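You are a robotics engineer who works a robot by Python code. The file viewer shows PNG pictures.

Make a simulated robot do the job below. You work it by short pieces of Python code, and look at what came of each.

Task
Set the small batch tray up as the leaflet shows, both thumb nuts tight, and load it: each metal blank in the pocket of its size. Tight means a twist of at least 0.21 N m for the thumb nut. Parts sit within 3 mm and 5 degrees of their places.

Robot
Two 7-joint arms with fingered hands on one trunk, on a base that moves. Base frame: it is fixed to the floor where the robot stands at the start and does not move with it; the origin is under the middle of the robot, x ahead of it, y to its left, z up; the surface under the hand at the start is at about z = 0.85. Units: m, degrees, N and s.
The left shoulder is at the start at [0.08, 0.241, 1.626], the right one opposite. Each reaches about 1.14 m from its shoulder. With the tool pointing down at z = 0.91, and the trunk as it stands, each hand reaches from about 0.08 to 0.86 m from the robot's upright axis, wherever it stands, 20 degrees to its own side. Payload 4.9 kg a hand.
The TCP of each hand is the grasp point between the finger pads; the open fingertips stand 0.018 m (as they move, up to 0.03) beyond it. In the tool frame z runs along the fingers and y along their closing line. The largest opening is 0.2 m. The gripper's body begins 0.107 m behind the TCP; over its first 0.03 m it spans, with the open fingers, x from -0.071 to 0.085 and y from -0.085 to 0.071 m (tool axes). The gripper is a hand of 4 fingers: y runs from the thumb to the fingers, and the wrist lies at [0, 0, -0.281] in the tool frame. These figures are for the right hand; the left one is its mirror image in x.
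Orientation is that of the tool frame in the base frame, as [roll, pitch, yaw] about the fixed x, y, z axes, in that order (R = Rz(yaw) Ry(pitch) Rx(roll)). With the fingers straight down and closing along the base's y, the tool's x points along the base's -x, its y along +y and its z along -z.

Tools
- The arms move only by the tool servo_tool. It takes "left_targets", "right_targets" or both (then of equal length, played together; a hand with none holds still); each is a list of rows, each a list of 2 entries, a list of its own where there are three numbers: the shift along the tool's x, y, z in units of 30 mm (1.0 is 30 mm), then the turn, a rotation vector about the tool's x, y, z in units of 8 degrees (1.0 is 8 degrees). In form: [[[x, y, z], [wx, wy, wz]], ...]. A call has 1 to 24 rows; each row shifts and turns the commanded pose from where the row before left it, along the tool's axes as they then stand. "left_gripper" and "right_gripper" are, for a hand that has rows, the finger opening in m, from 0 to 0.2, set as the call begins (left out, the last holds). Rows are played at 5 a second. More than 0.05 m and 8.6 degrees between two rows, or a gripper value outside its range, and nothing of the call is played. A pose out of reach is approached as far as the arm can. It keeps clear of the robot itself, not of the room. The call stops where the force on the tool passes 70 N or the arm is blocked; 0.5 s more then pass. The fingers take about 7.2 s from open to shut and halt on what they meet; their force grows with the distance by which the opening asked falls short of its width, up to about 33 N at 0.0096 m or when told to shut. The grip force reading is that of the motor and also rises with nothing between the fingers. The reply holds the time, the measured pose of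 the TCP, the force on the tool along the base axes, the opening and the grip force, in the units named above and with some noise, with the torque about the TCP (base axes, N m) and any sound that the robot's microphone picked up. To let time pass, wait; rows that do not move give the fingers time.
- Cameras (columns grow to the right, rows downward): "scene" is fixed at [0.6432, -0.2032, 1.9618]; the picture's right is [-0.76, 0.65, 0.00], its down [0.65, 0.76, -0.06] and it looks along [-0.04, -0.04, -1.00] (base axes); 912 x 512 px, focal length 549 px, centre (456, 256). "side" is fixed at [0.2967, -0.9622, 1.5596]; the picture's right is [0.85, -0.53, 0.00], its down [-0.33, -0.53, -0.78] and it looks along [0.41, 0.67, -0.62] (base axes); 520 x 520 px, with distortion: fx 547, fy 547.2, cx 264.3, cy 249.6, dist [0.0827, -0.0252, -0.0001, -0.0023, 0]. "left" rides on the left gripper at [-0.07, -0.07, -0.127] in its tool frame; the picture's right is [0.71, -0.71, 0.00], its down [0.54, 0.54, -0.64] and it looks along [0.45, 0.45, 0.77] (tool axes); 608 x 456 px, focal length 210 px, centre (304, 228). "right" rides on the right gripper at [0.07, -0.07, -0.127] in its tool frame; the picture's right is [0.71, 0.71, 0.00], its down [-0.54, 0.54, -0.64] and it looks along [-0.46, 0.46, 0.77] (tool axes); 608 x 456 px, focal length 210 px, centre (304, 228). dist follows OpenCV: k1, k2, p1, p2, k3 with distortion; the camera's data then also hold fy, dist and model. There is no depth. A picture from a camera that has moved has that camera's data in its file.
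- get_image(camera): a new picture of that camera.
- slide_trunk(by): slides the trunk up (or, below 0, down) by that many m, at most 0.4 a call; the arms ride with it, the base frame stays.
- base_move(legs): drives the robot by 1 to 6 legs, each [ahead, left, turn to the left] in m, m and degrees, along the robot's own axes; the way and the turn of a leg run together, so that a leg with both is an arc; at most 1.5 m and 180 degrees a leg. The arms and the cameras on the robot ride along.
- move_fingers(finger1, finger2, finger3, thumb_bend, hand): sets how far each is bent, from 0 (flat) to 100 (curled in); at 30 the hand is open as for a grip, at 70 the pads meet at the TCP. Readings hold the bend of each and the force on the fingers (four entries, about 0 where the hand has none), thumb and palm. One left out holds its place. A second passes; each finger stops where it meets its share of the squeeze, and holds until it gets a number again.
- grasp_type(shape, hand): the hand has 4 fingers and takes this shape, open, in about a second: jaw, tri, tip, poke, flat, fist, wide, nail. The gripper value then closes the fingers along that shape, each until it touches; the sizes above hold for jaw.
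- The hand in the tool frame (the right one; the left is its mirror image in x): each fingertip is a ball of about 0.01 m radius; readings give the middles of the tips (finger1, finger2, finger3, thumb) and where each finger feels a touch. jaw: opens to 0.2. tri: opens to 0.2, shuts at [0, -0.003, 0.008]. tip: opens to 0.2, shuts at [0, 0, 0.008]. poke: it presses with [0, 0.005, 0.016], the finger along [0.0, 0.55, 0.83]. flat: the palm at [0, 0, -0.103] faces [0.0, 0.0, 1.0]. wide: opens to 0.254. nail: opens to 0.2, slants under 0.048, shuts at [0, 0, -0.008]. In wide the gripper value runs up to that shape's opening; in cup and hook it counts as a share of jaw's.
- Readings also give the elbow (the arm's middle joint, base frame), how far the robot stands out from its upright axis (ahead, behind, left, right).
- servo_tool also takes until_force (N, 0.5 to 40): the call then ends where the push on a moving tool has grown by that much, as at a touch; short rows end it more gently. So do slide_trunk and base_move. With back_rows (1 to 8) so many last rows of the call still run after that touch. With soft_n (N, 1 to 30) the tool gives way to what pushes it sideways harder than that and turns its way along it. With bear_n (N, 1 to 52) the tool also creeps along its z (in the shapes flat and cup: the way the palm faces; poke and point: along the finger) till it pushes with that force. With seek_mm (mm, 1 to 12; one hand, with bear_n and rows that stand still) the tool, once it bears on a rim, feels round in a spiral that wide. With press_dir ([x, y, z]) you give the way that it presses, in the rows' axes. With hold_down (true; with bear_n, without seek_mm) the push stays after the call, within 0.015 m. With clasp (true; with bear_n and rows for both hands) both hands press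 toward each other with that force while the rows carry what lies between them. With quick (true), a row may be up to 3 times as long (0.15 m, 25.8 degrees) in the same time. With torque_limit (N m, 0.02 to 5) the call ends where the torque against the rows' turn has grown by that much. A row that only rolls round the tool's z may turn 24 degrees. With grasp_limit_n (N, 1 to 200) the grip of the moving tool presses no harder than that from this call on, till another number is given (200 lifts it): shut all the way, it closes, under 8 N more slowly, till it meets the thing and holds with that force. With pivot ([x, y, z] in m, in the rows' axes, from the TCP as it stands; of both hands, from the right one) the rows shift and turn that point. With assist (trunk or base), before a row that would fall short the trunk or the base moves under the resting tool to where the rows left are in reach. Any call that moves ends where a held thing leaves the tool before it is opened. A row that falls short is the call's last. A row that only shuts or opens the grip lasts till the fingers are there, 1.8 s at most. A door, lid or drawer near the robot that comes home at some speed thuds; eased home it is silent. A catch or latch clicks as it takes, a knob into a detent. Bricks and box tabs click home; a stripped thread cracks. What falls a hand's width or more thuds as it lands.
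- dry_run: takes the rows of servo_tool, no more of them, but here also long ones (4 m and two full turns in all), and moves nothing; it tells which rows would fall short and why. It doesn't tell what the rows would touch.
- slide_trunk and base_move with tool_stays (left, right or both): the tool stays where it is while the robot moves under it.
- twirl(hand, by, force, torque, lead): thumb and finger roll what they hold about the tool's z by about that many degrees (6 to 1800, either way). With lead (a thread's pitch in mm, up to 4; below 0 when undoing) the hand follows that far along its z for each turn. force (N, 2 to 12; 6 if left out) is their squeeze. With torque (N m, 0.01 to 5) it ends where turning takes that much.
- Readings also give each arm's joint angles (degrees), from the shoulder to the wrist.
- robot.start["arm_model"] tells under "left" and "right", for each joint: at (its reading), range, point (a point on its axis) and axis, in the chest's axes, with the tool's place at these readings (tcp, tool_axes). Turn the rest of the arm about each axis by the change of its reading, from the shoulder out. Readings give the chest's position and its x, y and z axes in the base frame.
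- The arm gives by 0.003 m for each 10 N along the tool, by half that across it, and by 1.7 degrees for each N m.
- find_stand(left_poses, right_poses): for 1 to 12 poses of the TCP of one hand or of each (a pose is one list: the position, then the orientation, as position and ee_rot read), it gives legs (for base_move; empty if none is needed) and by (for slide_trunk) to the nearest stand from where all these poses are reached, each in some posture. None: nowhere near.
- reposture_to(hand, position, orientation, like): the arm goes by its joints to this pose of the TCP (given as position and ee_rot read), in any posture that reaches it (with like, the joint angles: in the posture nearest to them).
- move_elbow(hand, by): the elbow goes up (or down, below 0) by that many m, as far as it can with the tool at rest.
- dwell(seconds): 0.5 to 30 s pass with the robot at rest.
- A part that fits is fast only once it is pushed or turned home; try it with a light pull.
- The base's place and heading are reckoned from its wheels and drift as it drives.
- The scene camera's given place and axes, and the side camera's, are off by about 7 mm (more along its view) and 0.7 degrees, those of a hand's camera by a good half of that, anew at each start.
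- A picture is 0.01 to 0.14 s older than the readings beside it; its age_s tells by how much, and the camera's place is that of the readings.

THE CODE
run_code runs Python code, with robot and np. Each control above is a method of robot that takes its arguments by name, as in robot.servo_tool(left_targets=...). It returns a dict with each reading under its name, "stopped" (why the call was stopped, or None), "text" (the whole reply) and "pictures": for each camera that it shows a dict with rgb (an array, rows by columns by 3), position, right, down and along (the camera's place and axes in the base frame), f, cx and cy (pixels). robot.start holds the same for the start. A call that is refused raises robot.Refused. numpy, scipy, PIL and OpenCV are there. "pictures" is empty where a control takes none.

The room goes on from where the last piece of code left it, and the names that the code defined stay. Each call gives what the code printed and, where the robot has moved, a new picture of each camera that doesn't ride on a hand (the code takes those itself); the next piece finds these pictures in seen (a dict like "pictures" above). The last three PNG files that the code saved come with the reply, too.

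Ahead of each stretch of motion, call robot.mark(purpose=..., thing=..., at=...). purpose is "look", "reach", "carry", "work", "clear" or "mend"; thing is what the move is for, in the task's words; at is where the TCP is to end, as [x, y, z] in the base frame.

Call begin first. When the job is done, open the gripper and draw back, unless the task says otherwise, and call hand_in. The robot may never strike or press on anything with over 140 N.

Request:
begin()

```text
The code runs in /workdir/runs/start0.
time_s: 0.0
left_position: [0.671, 0.0961, 1.094]
left_ee_rot: [180.0, 0.0, 180.0]
left_ft_force: [-1.3, 0.2, 0.1]
left_ft_torque: [-0.01, 0.0, -0.03]
left_finger_gap: 0.1999
left_grasp_force: 0.1
left_shape: jaw
left_bend: [30.0, 30.0, 30.0, 30.0]
left_finger forces: [0.0, 0.0, 0.0, 0.0, 0.0, 0.1]
left_fingertips: [[-0.1102, 0.0002, 0.008], [0.0, 0.1099, 0.0075], [0.1097, -0.0004, 0.0078], [0.0001, -0.1101, 0.0082]]
left_joint angles: [-29.3, 24.4, 20.9, 93.1, -9.4, -115.5, 96.0]
left_elbow: [0.2798, 0.1429, 1.234]
right_position: [0.6271, -0.5536, 1.0849]
right_ee_rot: [-180.0, -0.1, -180.0]
right_ft_force: [1.1, -0.2, -0.3]
right_ft_torque: [0.01, -0.01, -0.01]
right_finger_gap: 0.1999
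right_grasp_force: 0.1
right_shape: jaw
right_bend: [30.0, 30.0, 30.0, 30.0]
right_finger forces: [0.1, 0.0, 0.1, 0.2, 0.1, 0.0]
right_fingertips: [[0.1091, 0.0003, 0.0078], [0.0, 0.1095, 0.0084], [-0.1088, 0.0007, 0.0075], [0.0002, -0.1105, 0.0083]]
right_joint angles: [63.9, 33.9, -50.7, 88.2, 27.1, -108.9, -99.0]
right_elbow: [0.2262, -0.4707, 1.2721]
trunk travel left (down, up): [-0.643, 0.197]
robot x, y, heading: [0.0004, 0.0047, -0.2]
stands out: [0.792, 0.3, 0.344, 0.675]
chest position: [0.0071, -0.0028, 1.6249]
chest axes: [[1.0, 0.0, -0.004], [0.0, 1.0, 0.0019], [0.004, -0.0019, 1.0]]
at 0 s; pictures: scene, side
```

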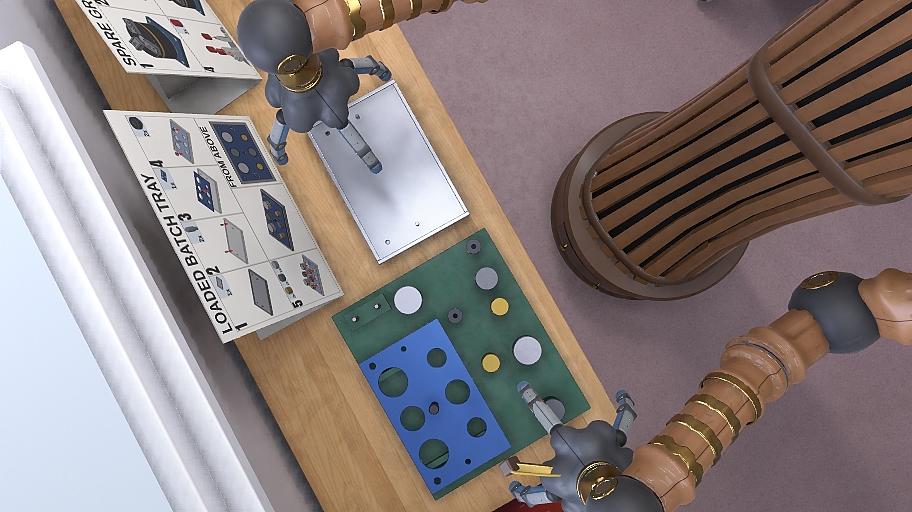

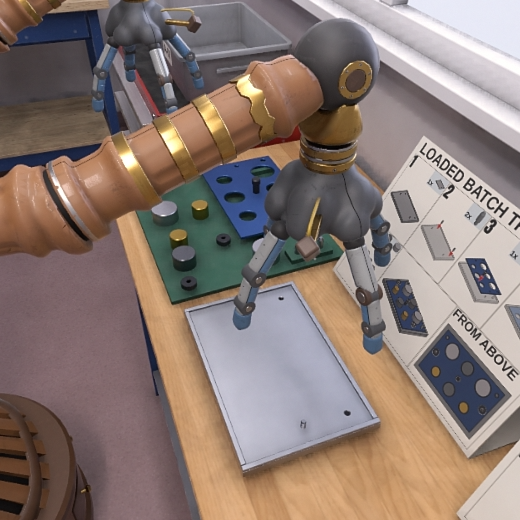

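```python
import cv2, os
from PIL import Image
print(robot.start.keys())
print(robot.start['arm_model'])
P={}
for c in ['scene','side','left','right']:
    r=robot.get_image(camera=c)
    P[c]=r['pictures'][c]
    print(c,{k:v for k,v in P[c].items() if k!='rgb'})
def save(name,img,box=None,s=1):
    if box is not None:
        x0,y0,x1,y1=box; img=img[y0:y1,x0:x1]
    if s!=1: img=cv2.resize(img,None,fx=s,fy=s,interpolation=cv2.INTER_CUBIC)
    Image.fromarray(img).save(name)
save('a.png',P['left']['rgb'],s=2)
save('b.png',P['right']['rgb'],s=2)
save('c.png',P['scene']['rgb'],(90,90,360,360),s=4)
```

```text
dict_keys(['stopped', 'text', 'time_s', 'left_position', 'left_ee_rot', 'left_ft_force', 'left_ft_torque', 'left_finger_gap', 'left_grasp_force', 'left_shape', 'left_bend', 'left_finger forces', 'left_fingertips', 'left_joint angles', 'left_elbow', 'right_position', 'right_ee_rot', 'right_ft_force', 'right_ft_torque', 'right_finger_gap', 'right_grasp_force', 'right_shape', 'right_bend', 'right_finger forces', 'right_fingertips', 'right_joint angles', 'right_elbow', 'trunk travel left (down, up)', 'robot x, y, heading', 'stands out', 'chest position', 'chest axes', 'pictures', 'arm_model'])
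{'left': {'at': [-29.33, 24.37, 20.92, 93.06, -9.37, -115.51, 96.03], 'range': [[-107.0, 107.0], [-66.0, 124.0], [-147.0, 147.0], [2.0, 147.0], [-164.0, 164.0], [-115.0, 115.0], [-172.0, 172.0]], 'point': [[0.073, 0.2443, 0.1103], [0.0734, 0.2441, 0.0], [0.1222, 0.2168, -0.122], [0.2738, 0.1486, -0.3904], [0.409, 0.1276, -0.3694], [0.6601, 0.1012, -0.2467], [0.6606, 0.101, -0.3167]], 'axis': [[-0.004, 0.0019, 1.0], [-0.4898, -0.8718, -0.0003], [-0.3634, 0.2038, 0.9091], [-0.1746, -0.9734, 0.1485], [-0.8945, 0.0938, -0.4372], [-0.1053, -0.9944, 0.0021], [-0.007, 0.0029, 1.0]], 'slides': [False, False, False, False, False, False, False], 'tcp': [0.6621, 0.1004, -0.5274], 'tool_axes': [[-1.0, 0.0001, -0.007], [0.0002, 1.0, -0.0029], [0.007, -0.0029, -1.0]]}, 'right': {'at': [63.94, 33.88, -50.69, 88.24, 27.11, -108.93, -99.02], 'range': [[-107.0, 107.0], [-66.0, 124.0], [-147.0, 147.0], [2.0, 147.0], [-164.0, 164.0], [-115.0, 115.0], [-172.0, 172.0]], 'point': [[0.073, -0.2376, 0.1112], [0.0734, -0.2378, 0.0009], [0.1067, -0.3052, -0.1102], [0.2227, -0.4679, -0.3547], [0.3549, -0.508, -0.3456], [0.6165, -0.5493, -0.2526], [0.617, -0.5495, -0.3226]], 'axis': [[0.004, -0.0019, -1.0], [-0.8983, -0.4393, -0.0028], [0.2483, -0.5024, -0.8282], [-0.2886, -0.8545, 0.4318], [0.9319, -0.1472, 0.3315], [-0.1568, -0.9876, 0.0021], [0.007, -0.0032, -1.0]], 'slides': [False, False, False, False, False, False, False], 'tcp': [0.6185, -0.5502, -0.5333], 'tool_axes': [[-1.0, -0.0001, -0.007], [0.0, 1.0, -0.0032], [0.007, -0.0032, -1.0]]}}
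scene {'position': array([ 0.6432, -0.2032,  1.9618]), 'right': array([-0.7625,  0.6469,  0.    ]), 'down': array([ 0.6459,  0.7613, -0.0564]), 'along': array([-0.0365, -0.043 , -0.9984]), 'f': 549.2, 'cx': 456.0, 'cy': 256.0, 'age_s': 0.055}
side {'position': array([ 0.2967, -0.9622,  1.5596]), 'right': array([ 0.851 , -0.5252,  0.    ]), 'down': array([-0.327 , -0.5299, -0.7825]), 'along': array([ 0.411 ,  0.6659, -0.6226]), 'f': 547.0, 'cx': 264.3, 'cy': 249.6, 'fy': 547.2, 'dist': array([ 0.0827, -0.0252, -0.0001, -0.0023,  0.    ]), 'model': 'radial', 'age_s': 0.04}
left {'position': array([0.7413, 0.0264, 1.2195]), 'right': array([-7.077e-01, -7.065e-01, -1.000e-04]), 'down': array([-0.5403,  0.5413,  0.6443]), 'along': array([-0.4552,  0.456 , -0.7649]), 'f': 210.0, 'cx': 304.0, 'cy': 228.0, 'age_s': 0.05}
right {'position': array([ 0.5582, -0.6247,  1.2124]), 'right': array([-0.7083,  0.7059,  0.0019]), 'down': array([0.5414, 0.5414, 0.6433]), 'along': array([ 0.453 ,  0.4568, -0.7656]), 'f': 210.0, 'cx': 304.0, 'cy': 228.0, 'age_s': 0.019}
at 0 s; pictures: a.png, b.png, c.png
```

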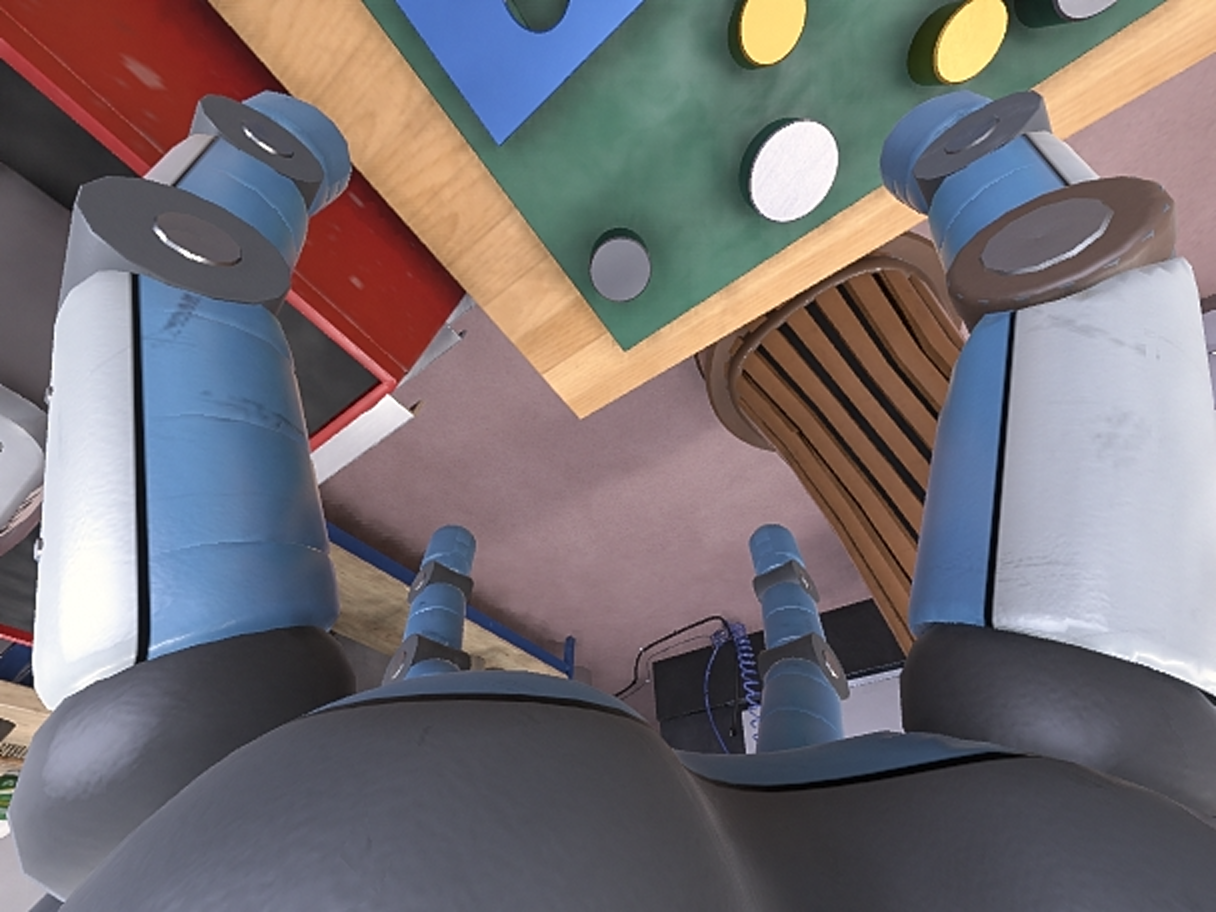

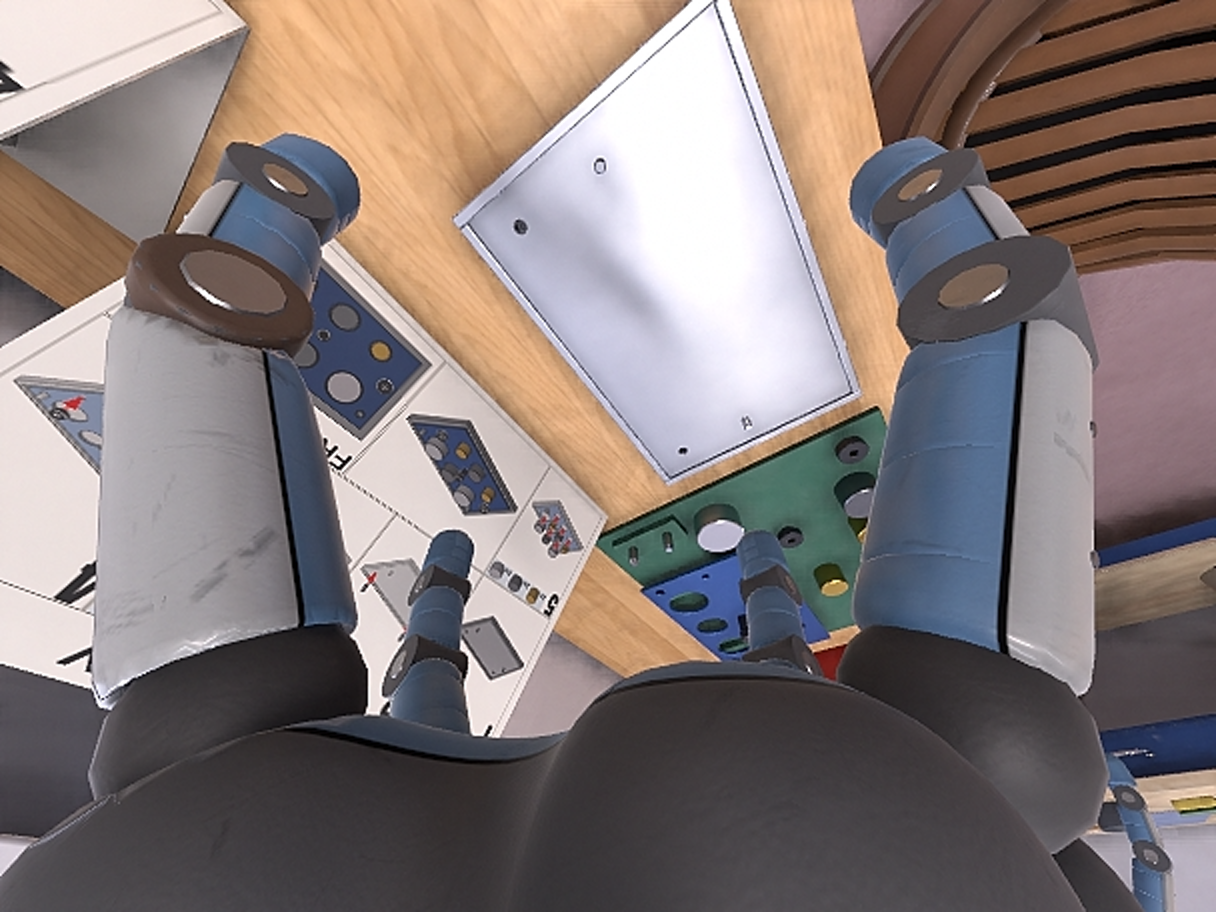

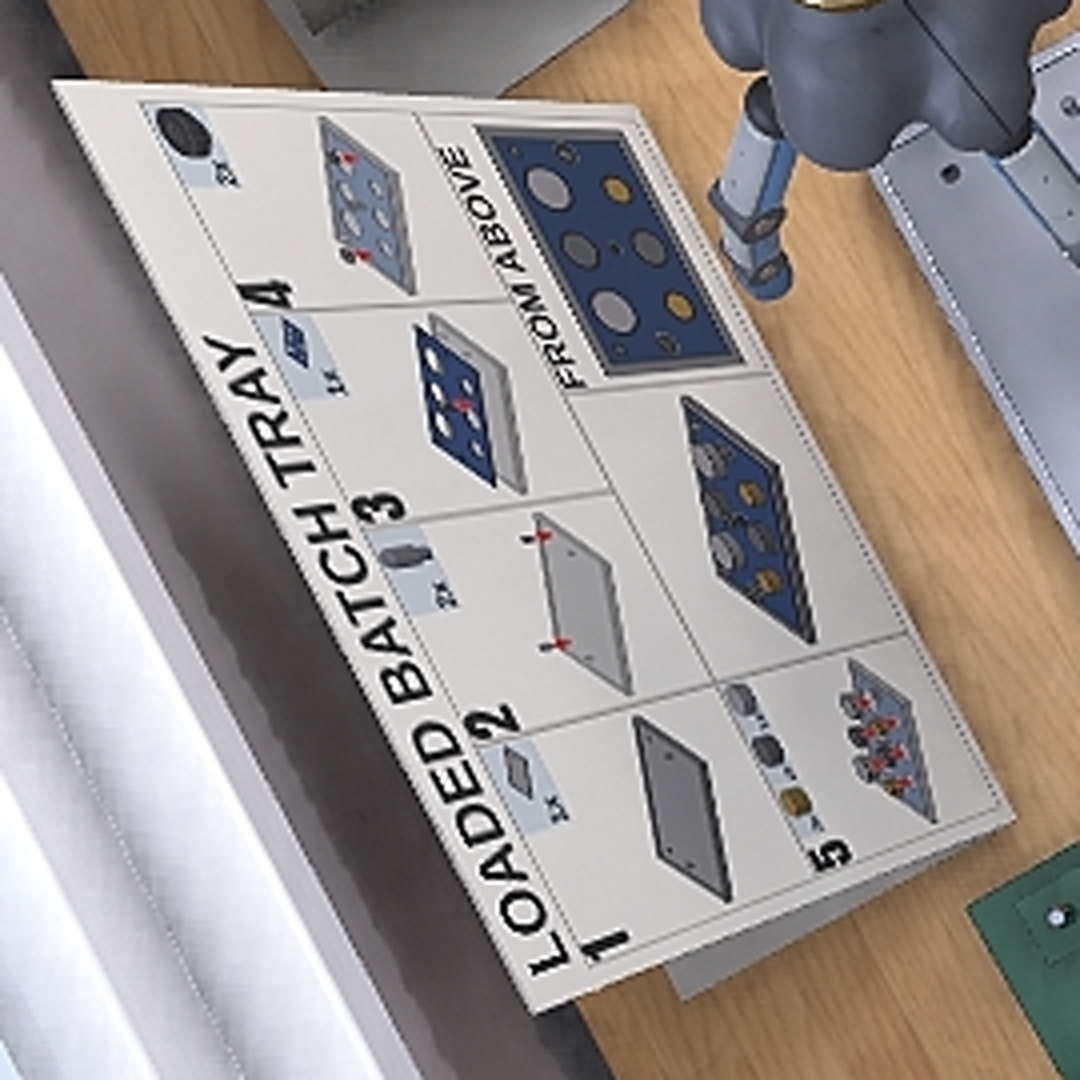

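```python
def avg(c,n=8):
    a=[]
    for i in range(n):
        p=robot.get_image(camera=c)['pictures'][c]; a.append(p['rgb'].astype(np.float32))
    p=dict(p); p['rgb']=np.clip(np.mean(a,0),0,255).astype(np.uint8); return p
for c in P: P[c]=avg(c,8)
P0=dict(P)
src=np.float32([[90+535/4,90+1015/4],[90+52/4,90+80/4],[90+637/4,90+105/4],[90+1015/4,90+820/4]])
dst=np.float32([[0,0],[1400,0],[1400,1000],[0,1000]])
H=cv2.getPerspectiveTransform(src,dst)
Image.fromarray(cv2.warpPerspective(P['scene']['rgb'],H,(1400,1000),flags=cv2.INTER_CUBIC)).save('a.png')
save('b.png',P['scene']['rgb'],(320,215,610,505),s=4)
save('c.png',P['side']['rgb'],(120,140,520,490),s=3)
print(robot.get_image(camera='side')['time_s'])
```

```text
Traceback (most recent call last):
  File "code2", line 15, in <module>
    print(robot.get_image(camera='side')['time_s'])
          ~~~~~~~~~~~~~~~~~~~~~~~~~~~~~~^^^^^^^^^^
KeyError: 'time_s'
at 0 s; pictures: a.png, b.png, c.png
```

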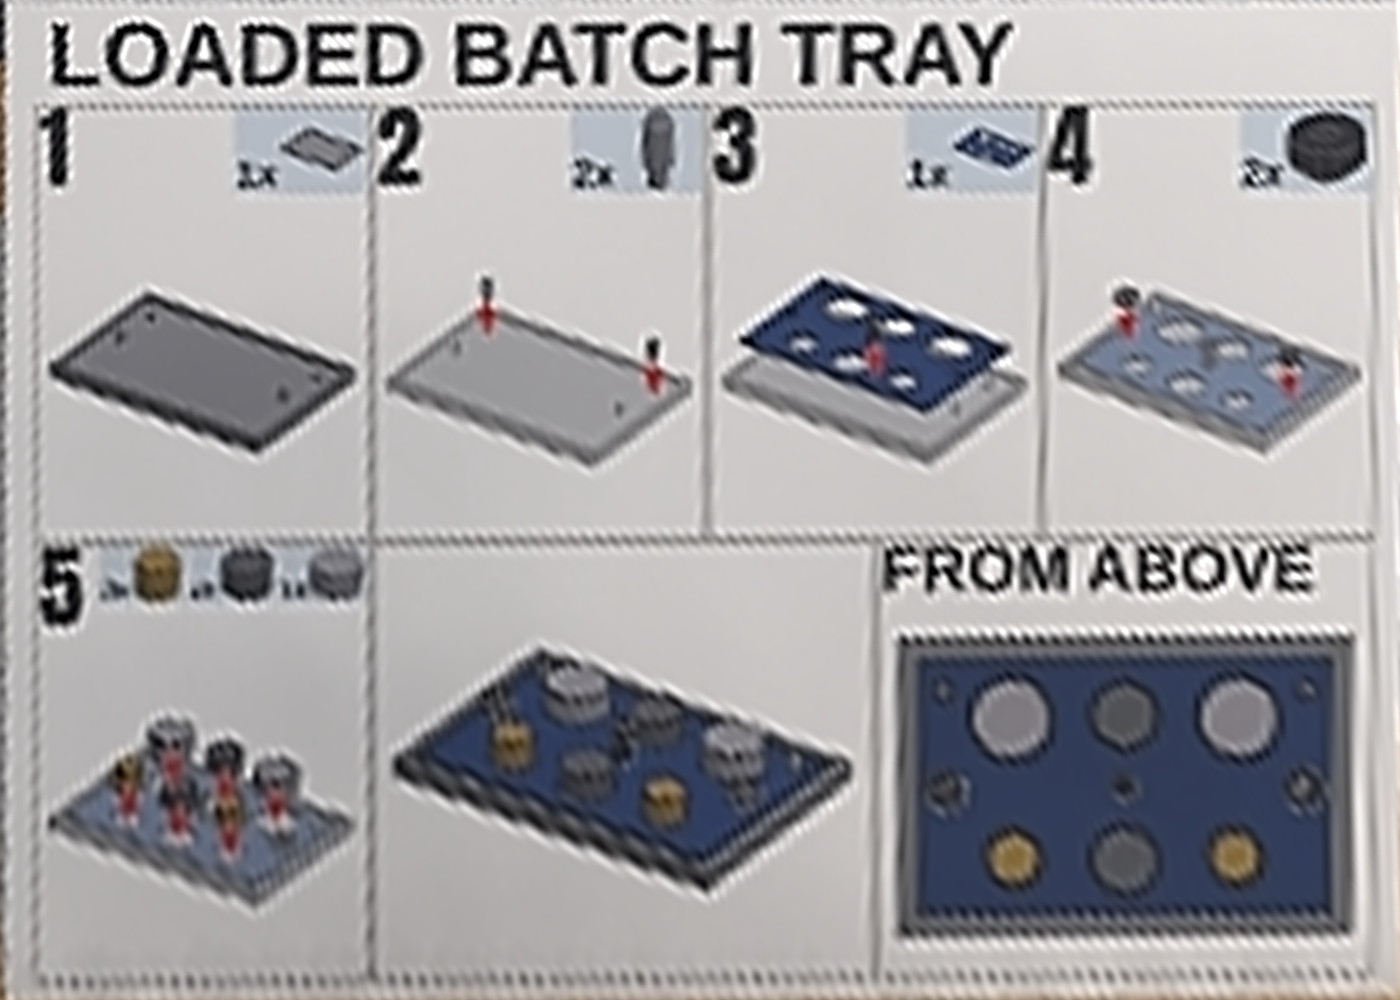

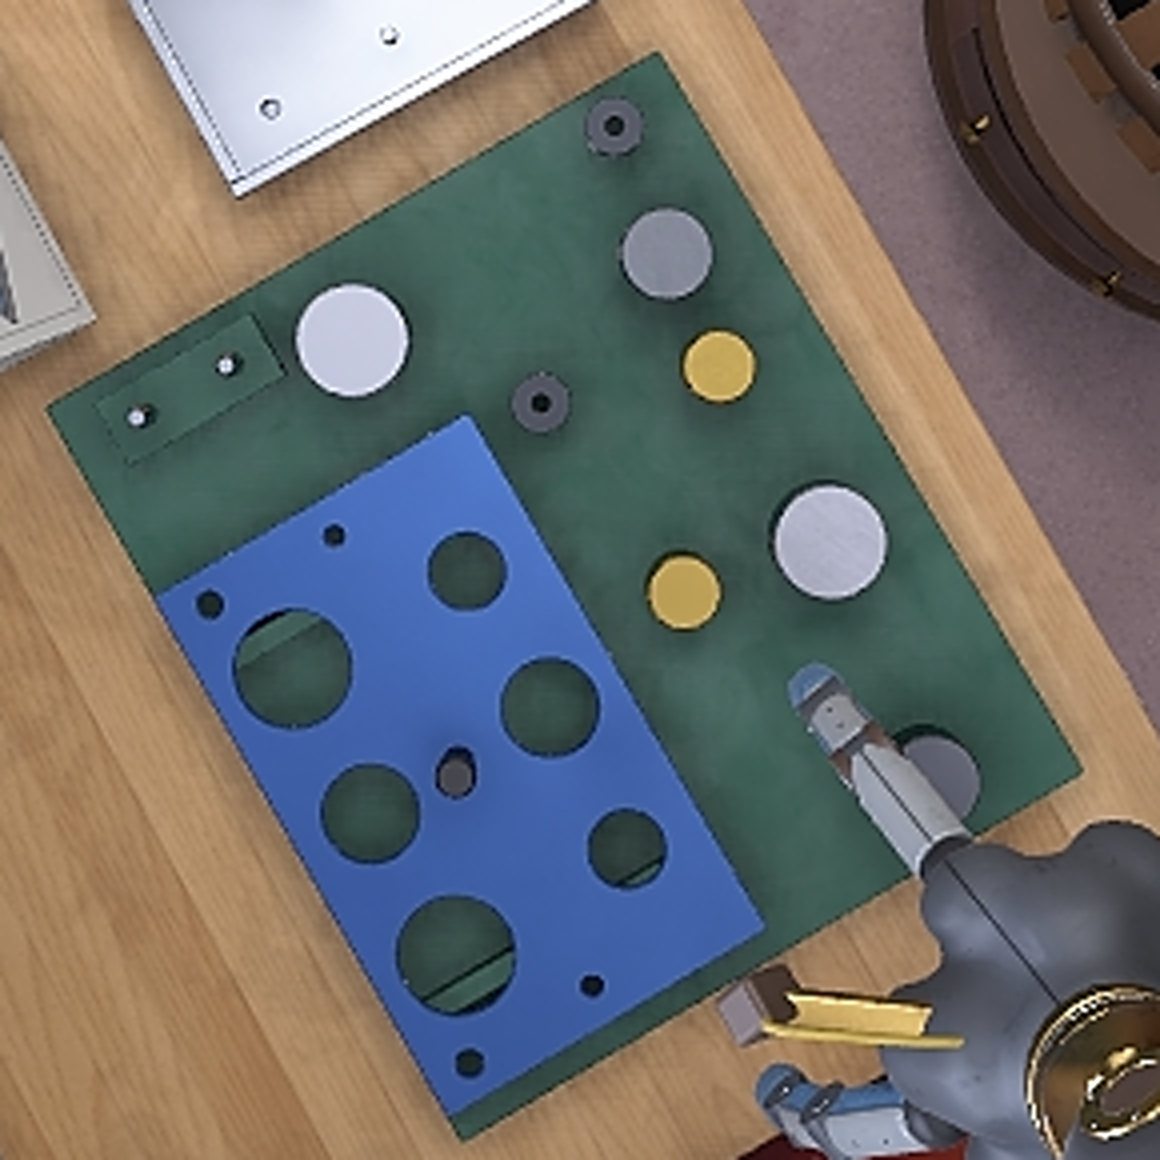

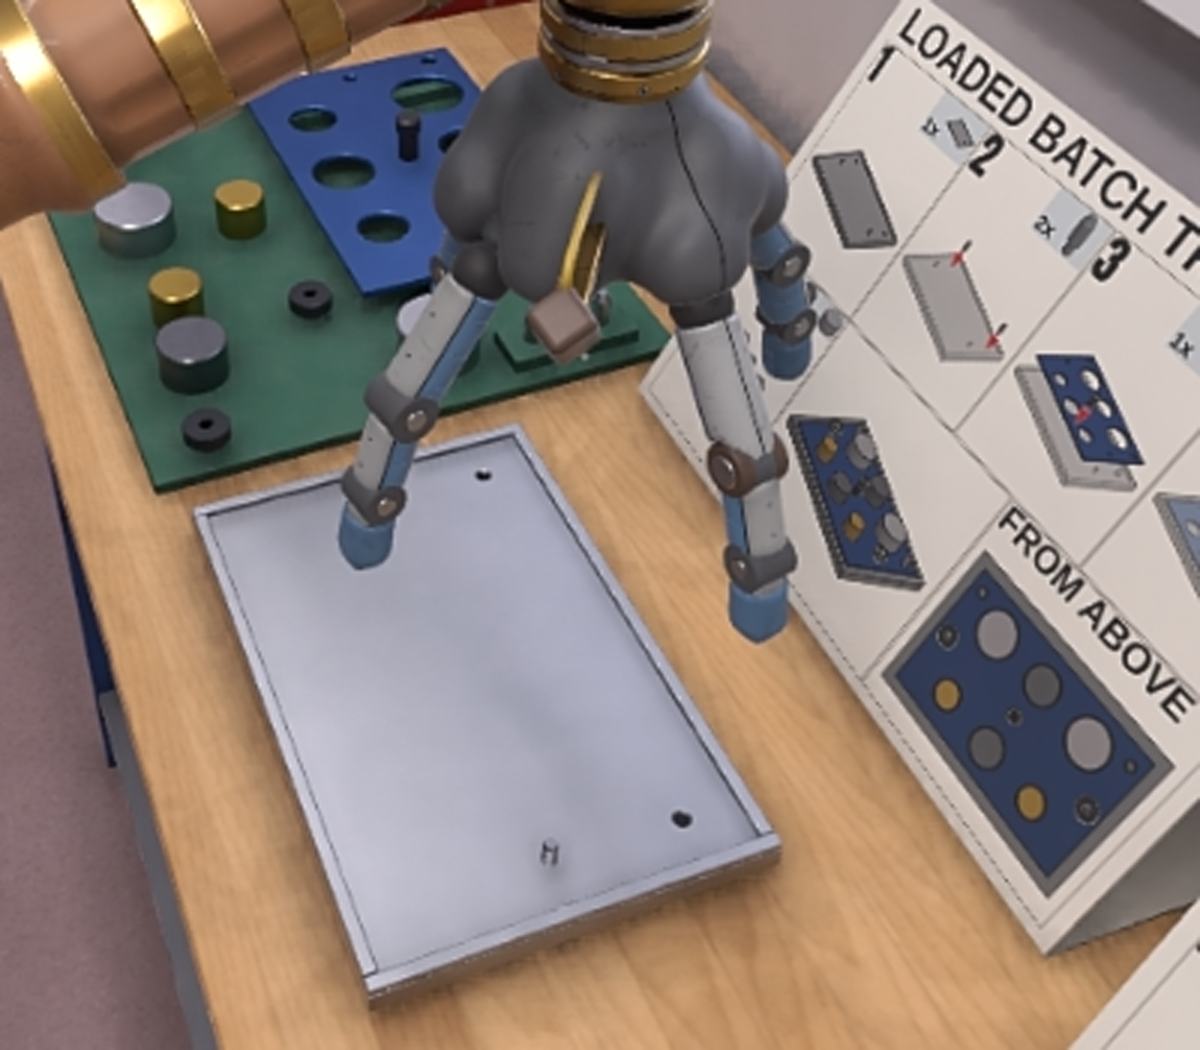

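```python
from scipy.spatial.transform import Rotation as Rot
def ray(p,u,v):
    if 'dist' in p:
        K=np.array([[p['f'],0,p['cx']],[0,p['fy'],p['cy']],[0,0,1]])
        x,y=cv2.undistortPoints(np.array([[[u,v]]],float),K,np.array(p['dist']))[0,0]
    else: x=(u-p['cx'])/p['f']; y=(v-p['cy'])/p['f']
    d=x*np.array(p['right'])+y*np.array(p['down'])+np.array(p['along'])
    return np.array(p['position']),d/np.linalg.norm(d)
def onz(p,u,v,z):
    o,d=ray(p,u,v); return o+d*(z-o[2])/d[2]
def proj(p,X):
    X=np.atleast_2d(np.array(X,float))-np.array(p['position'])
    z=X@np.array(p['along']); x=X@np.array(p['right'])/z; y=X@np.array(p['down'])/z
    if 'dist' in p:
        k1,k2,p1,p2,k3=p['dist']; r2=x*x+y*y; rad=1+k1*r2+k2*r2**2+k3*r2**3
        x,y=x*rad+2*p1*x*y+p2*(r2+2*x*x), y*rad+p1*(r2+2*y*y)+2*p2*x*y
    return np.stack([p['cx']+p['f']*x,p['cy']+p.get('fy',p['f'])*y],-1)
def tri(obs):
    A=np.zeros((3,3));b=np.zeros(3);rs=[]
    for p,u,v in obs:
        o,d=ray(p,u,v);M=np.eye(3)-np.outer(d,d);A+=M;b+=M@o;rs.append((o,M))
    X=np.linalg.solve(A,b); return X,[float(np.linalg.norm(M@(X-o))) for o,M in rs]
def crop(name,p,box,s,pts=None,grid=10):
    x0,y0,x1,y1=box
    im=cv2.resize(np.ascontiguousarray(p['rgb'][y0:y1,x0:x1]),None,fx=s,fy=s,interpolation=cv2.INTER_CUBIC)
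    if grid:
        for x in range((x0//grid+1)*grid,x1,grid):
            X=int((x-x0+.5)*s); cv2.line(im,(X,0),(X,8),(255,0,0),1); cv2.putText(im,str(x),(X-12,20),0,0.4,(255,0,0),1)
        for y in range((y0//grid+1)*grid,y1,grid):
            Y=int((y-y0+.5)*s); cv2.line(im,(0,Y),(8,Y),(255,0,0),1); cv2.putText(im,str(y),(10,Y+4),0,0.4,(255,0,0),1)
    if pts is not None:
        for u,v in np.atleast_2d(pts):
            cv2.circle(im,(int(round((u-x0+.5)*s)),int(round((v-y0+.5)*s))),1,(255,0,0),-1)
    if name: Image.fromarray(im).save(name)
    return im
np.set_printoptions(precision=4,suppress=True,linewidth=150)
crop('a.png',P['scene'],(295,70,480,275),6)
crop('b.png',P['right'],(285,180,455,335),7)
crop('c.png',P['scene'],(60,0,280,120),5)
for n,(u,v) in dict(hole1=(387.5,242),stud1=(417,223.7),hole2=(327.3,133.2),pinA=(354,319),pinB=(376.5,306),knob=(433.7,409),nut1=(473.5,246.3),nut2=(455.3,315.5)).items():
    print(n,onz(P['scene'],u,v,0.86))
```

```text
hole1 [ 0.6898 -0.3613  0.86  ]
stud1 [ 0.6207 -0.3513  0.86  ]
hole2 [ 0.6407 -0.611   0.86  ]
pinA [ 0.8397 -0.2863  0.86  ]
pinB [ 0.7889 -0.2771  0.86  ]
knob [ 0.8327 -0.048   0.86  ]
nut1 [ 0.5634 -0.2428  0.86  ]
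nut2 [ 0.681  -0.1608  0.86  ]
at 0 s; pictures: a.png, b.png, c.png
```

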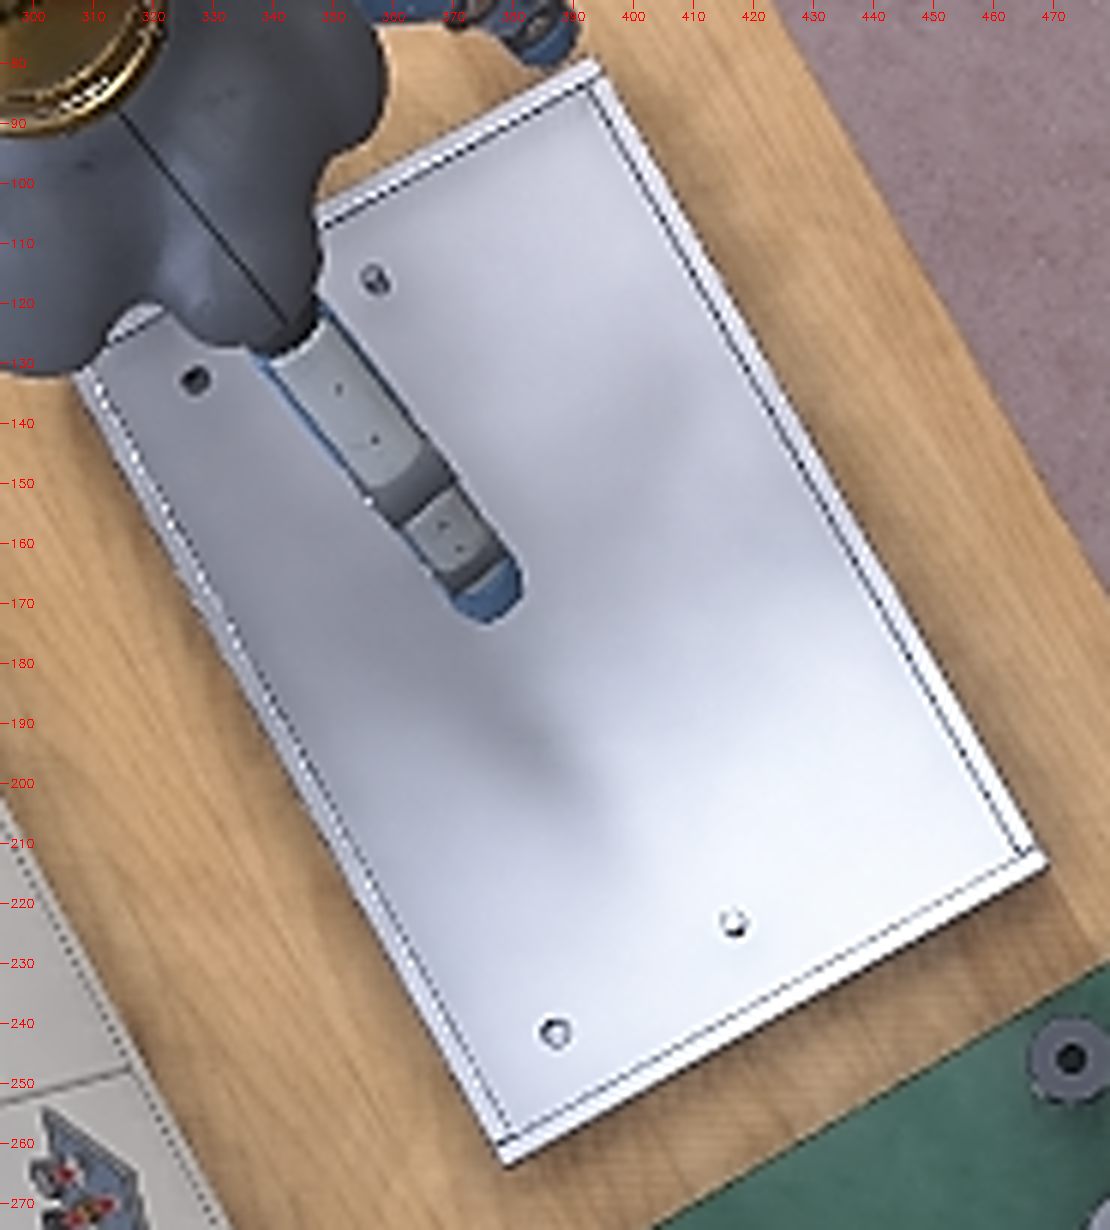

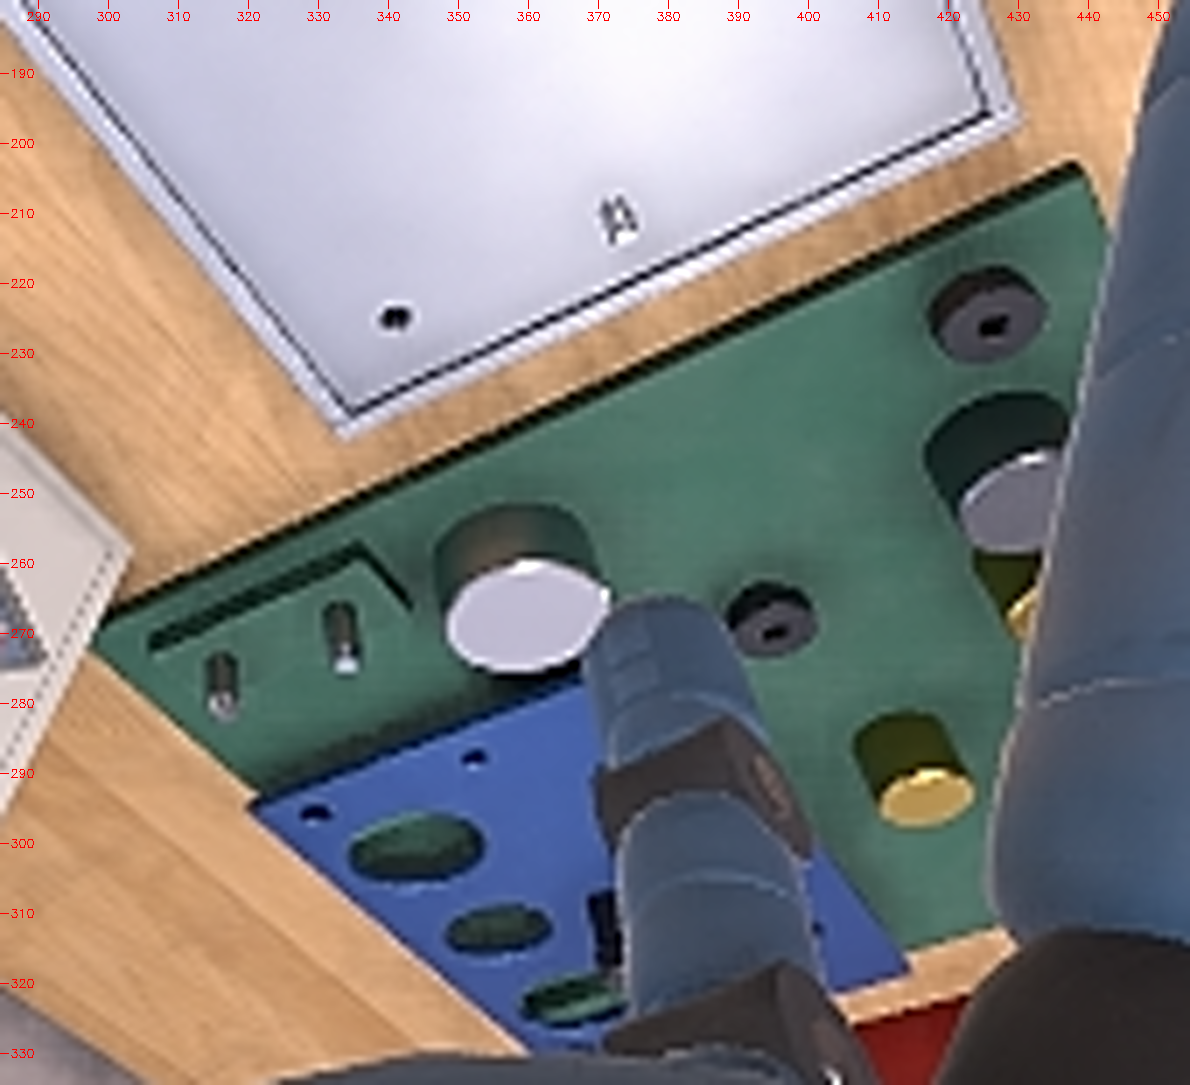

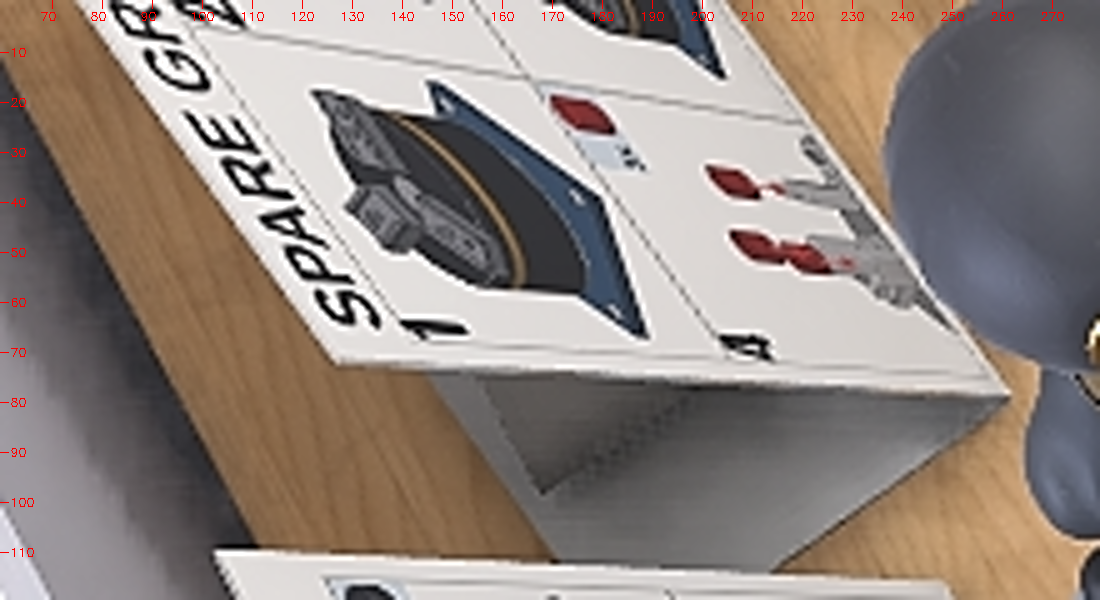

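```python
crop('a.png',P['side'],(130,145,345,320),6)
crop('b.png',P['side'],(225,380,395,485),7)
crop('c.png',P['right'],(215,0,385,135),7)
```

```text
at 0 s; pictures: a.png, b.png, c.png
```

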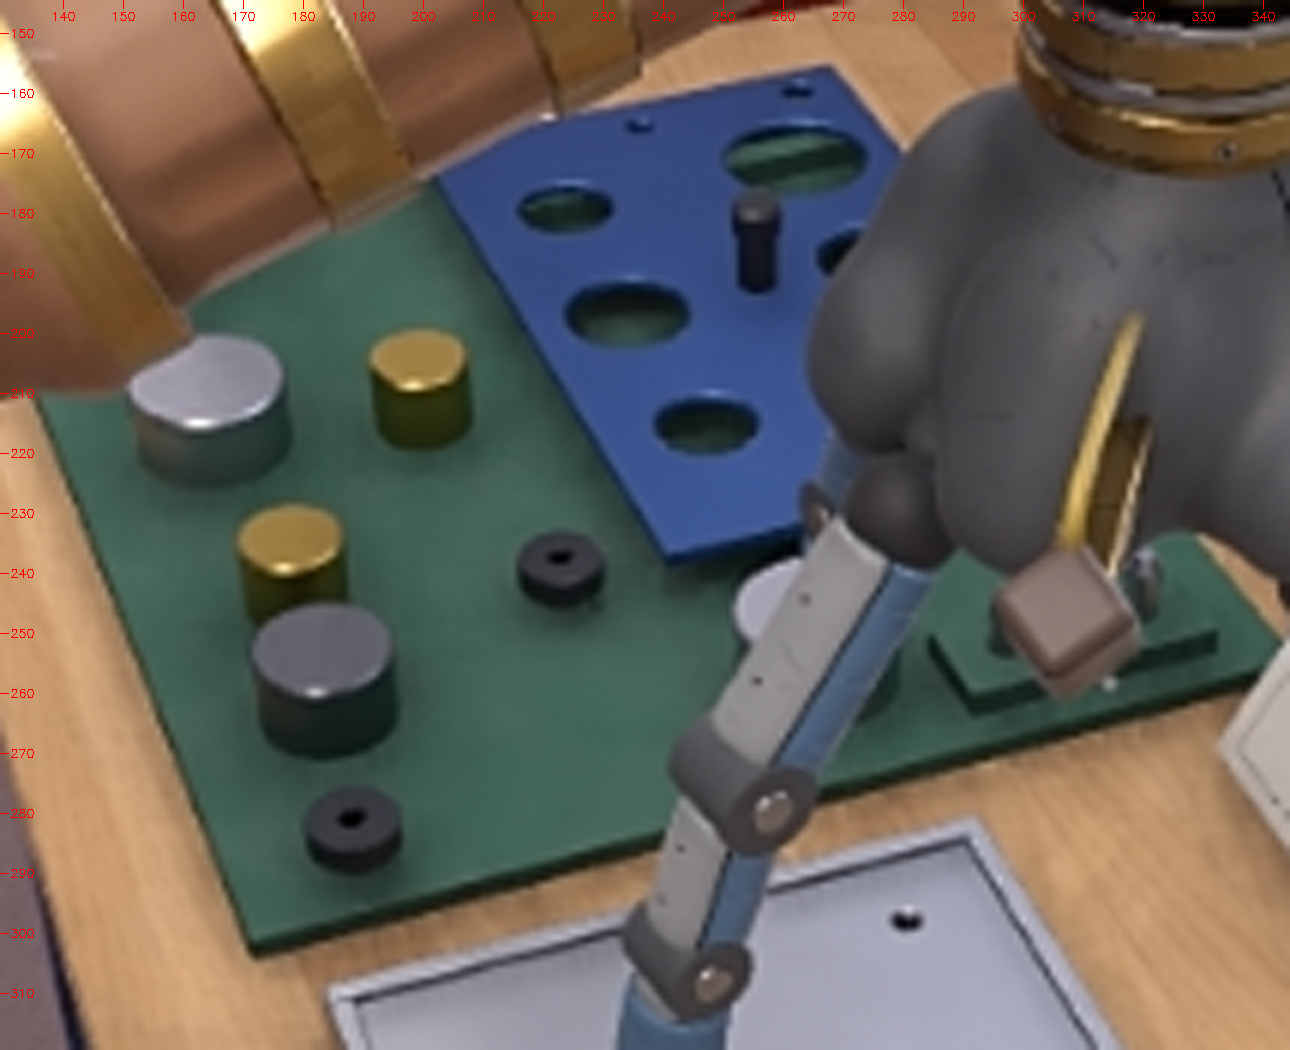

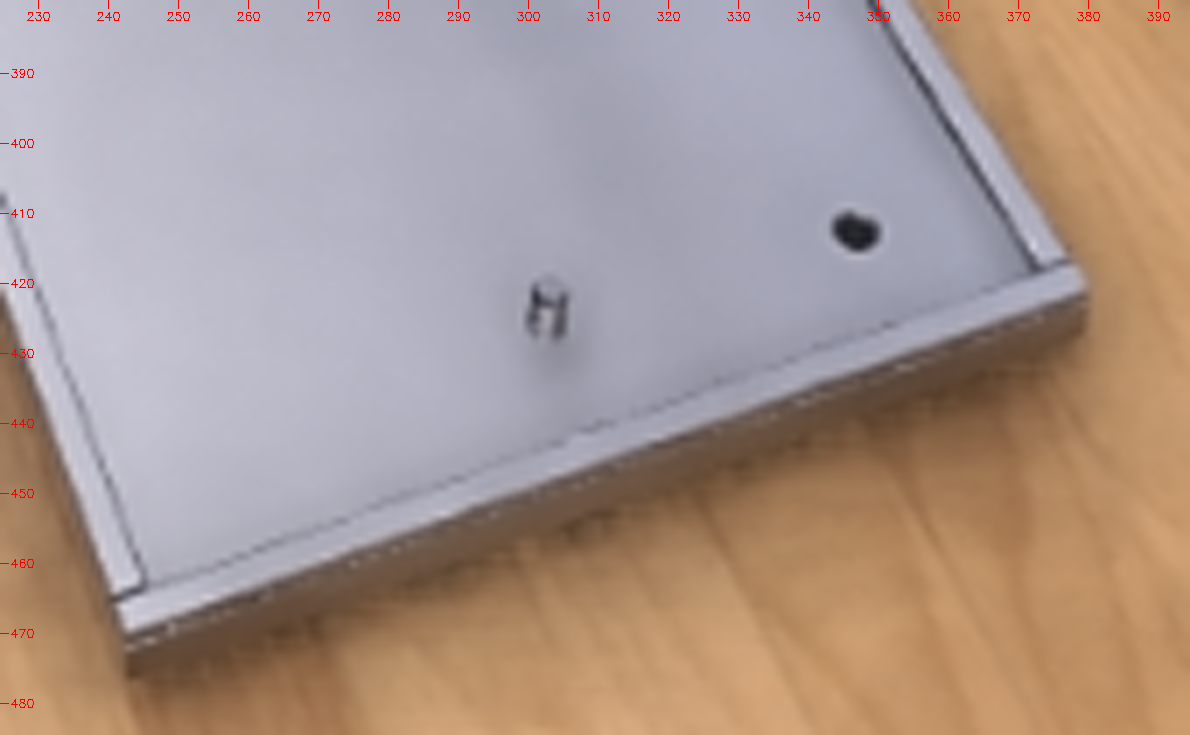

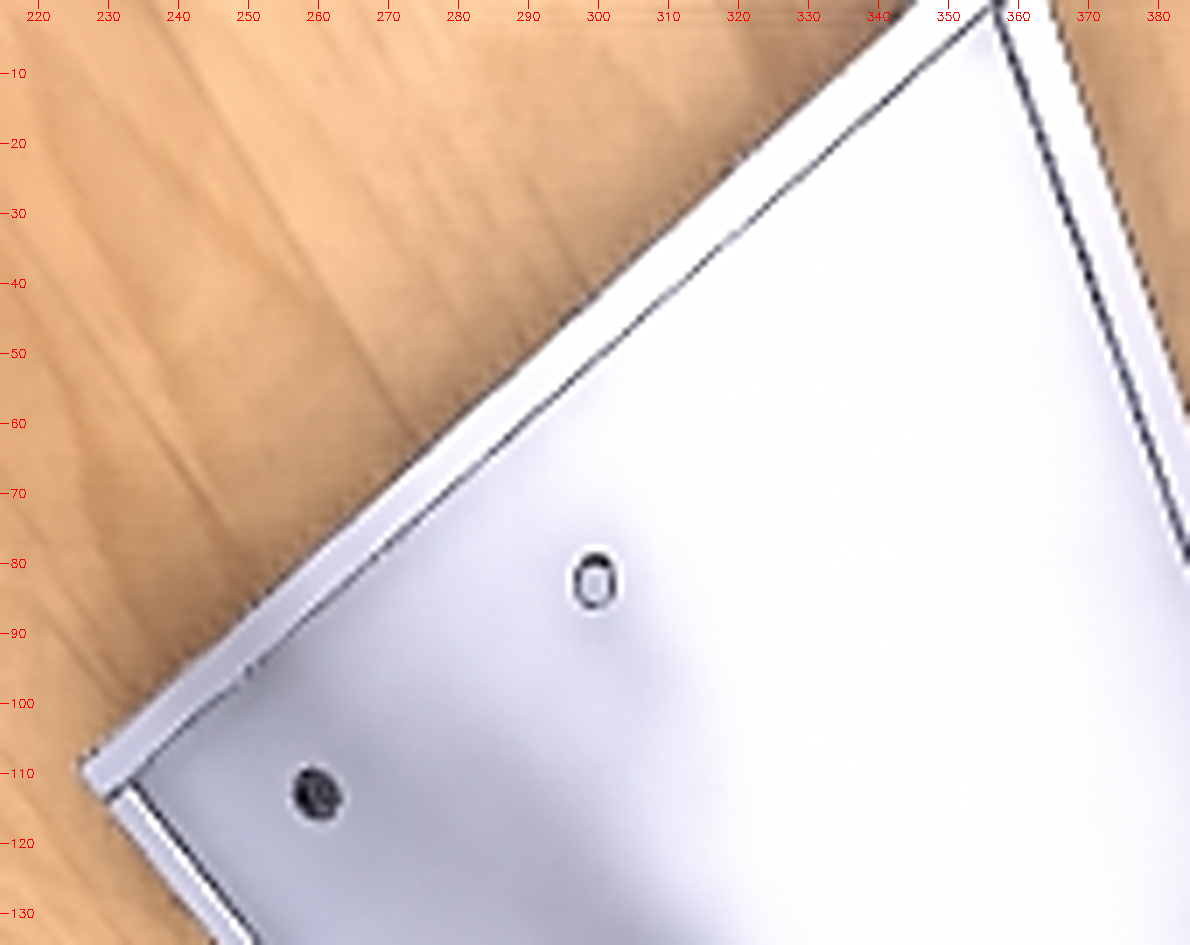

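```python
crop('a.png',P['scene'],(325,220,525,370),6)
crop('b.png',P['scene'],(375,330,600,505),6)
crop('c.png',P['left'],(170,0,608,220),3,grid=20)
```

```text
at 0 s; pictures: a.png, b.png, c.png
```

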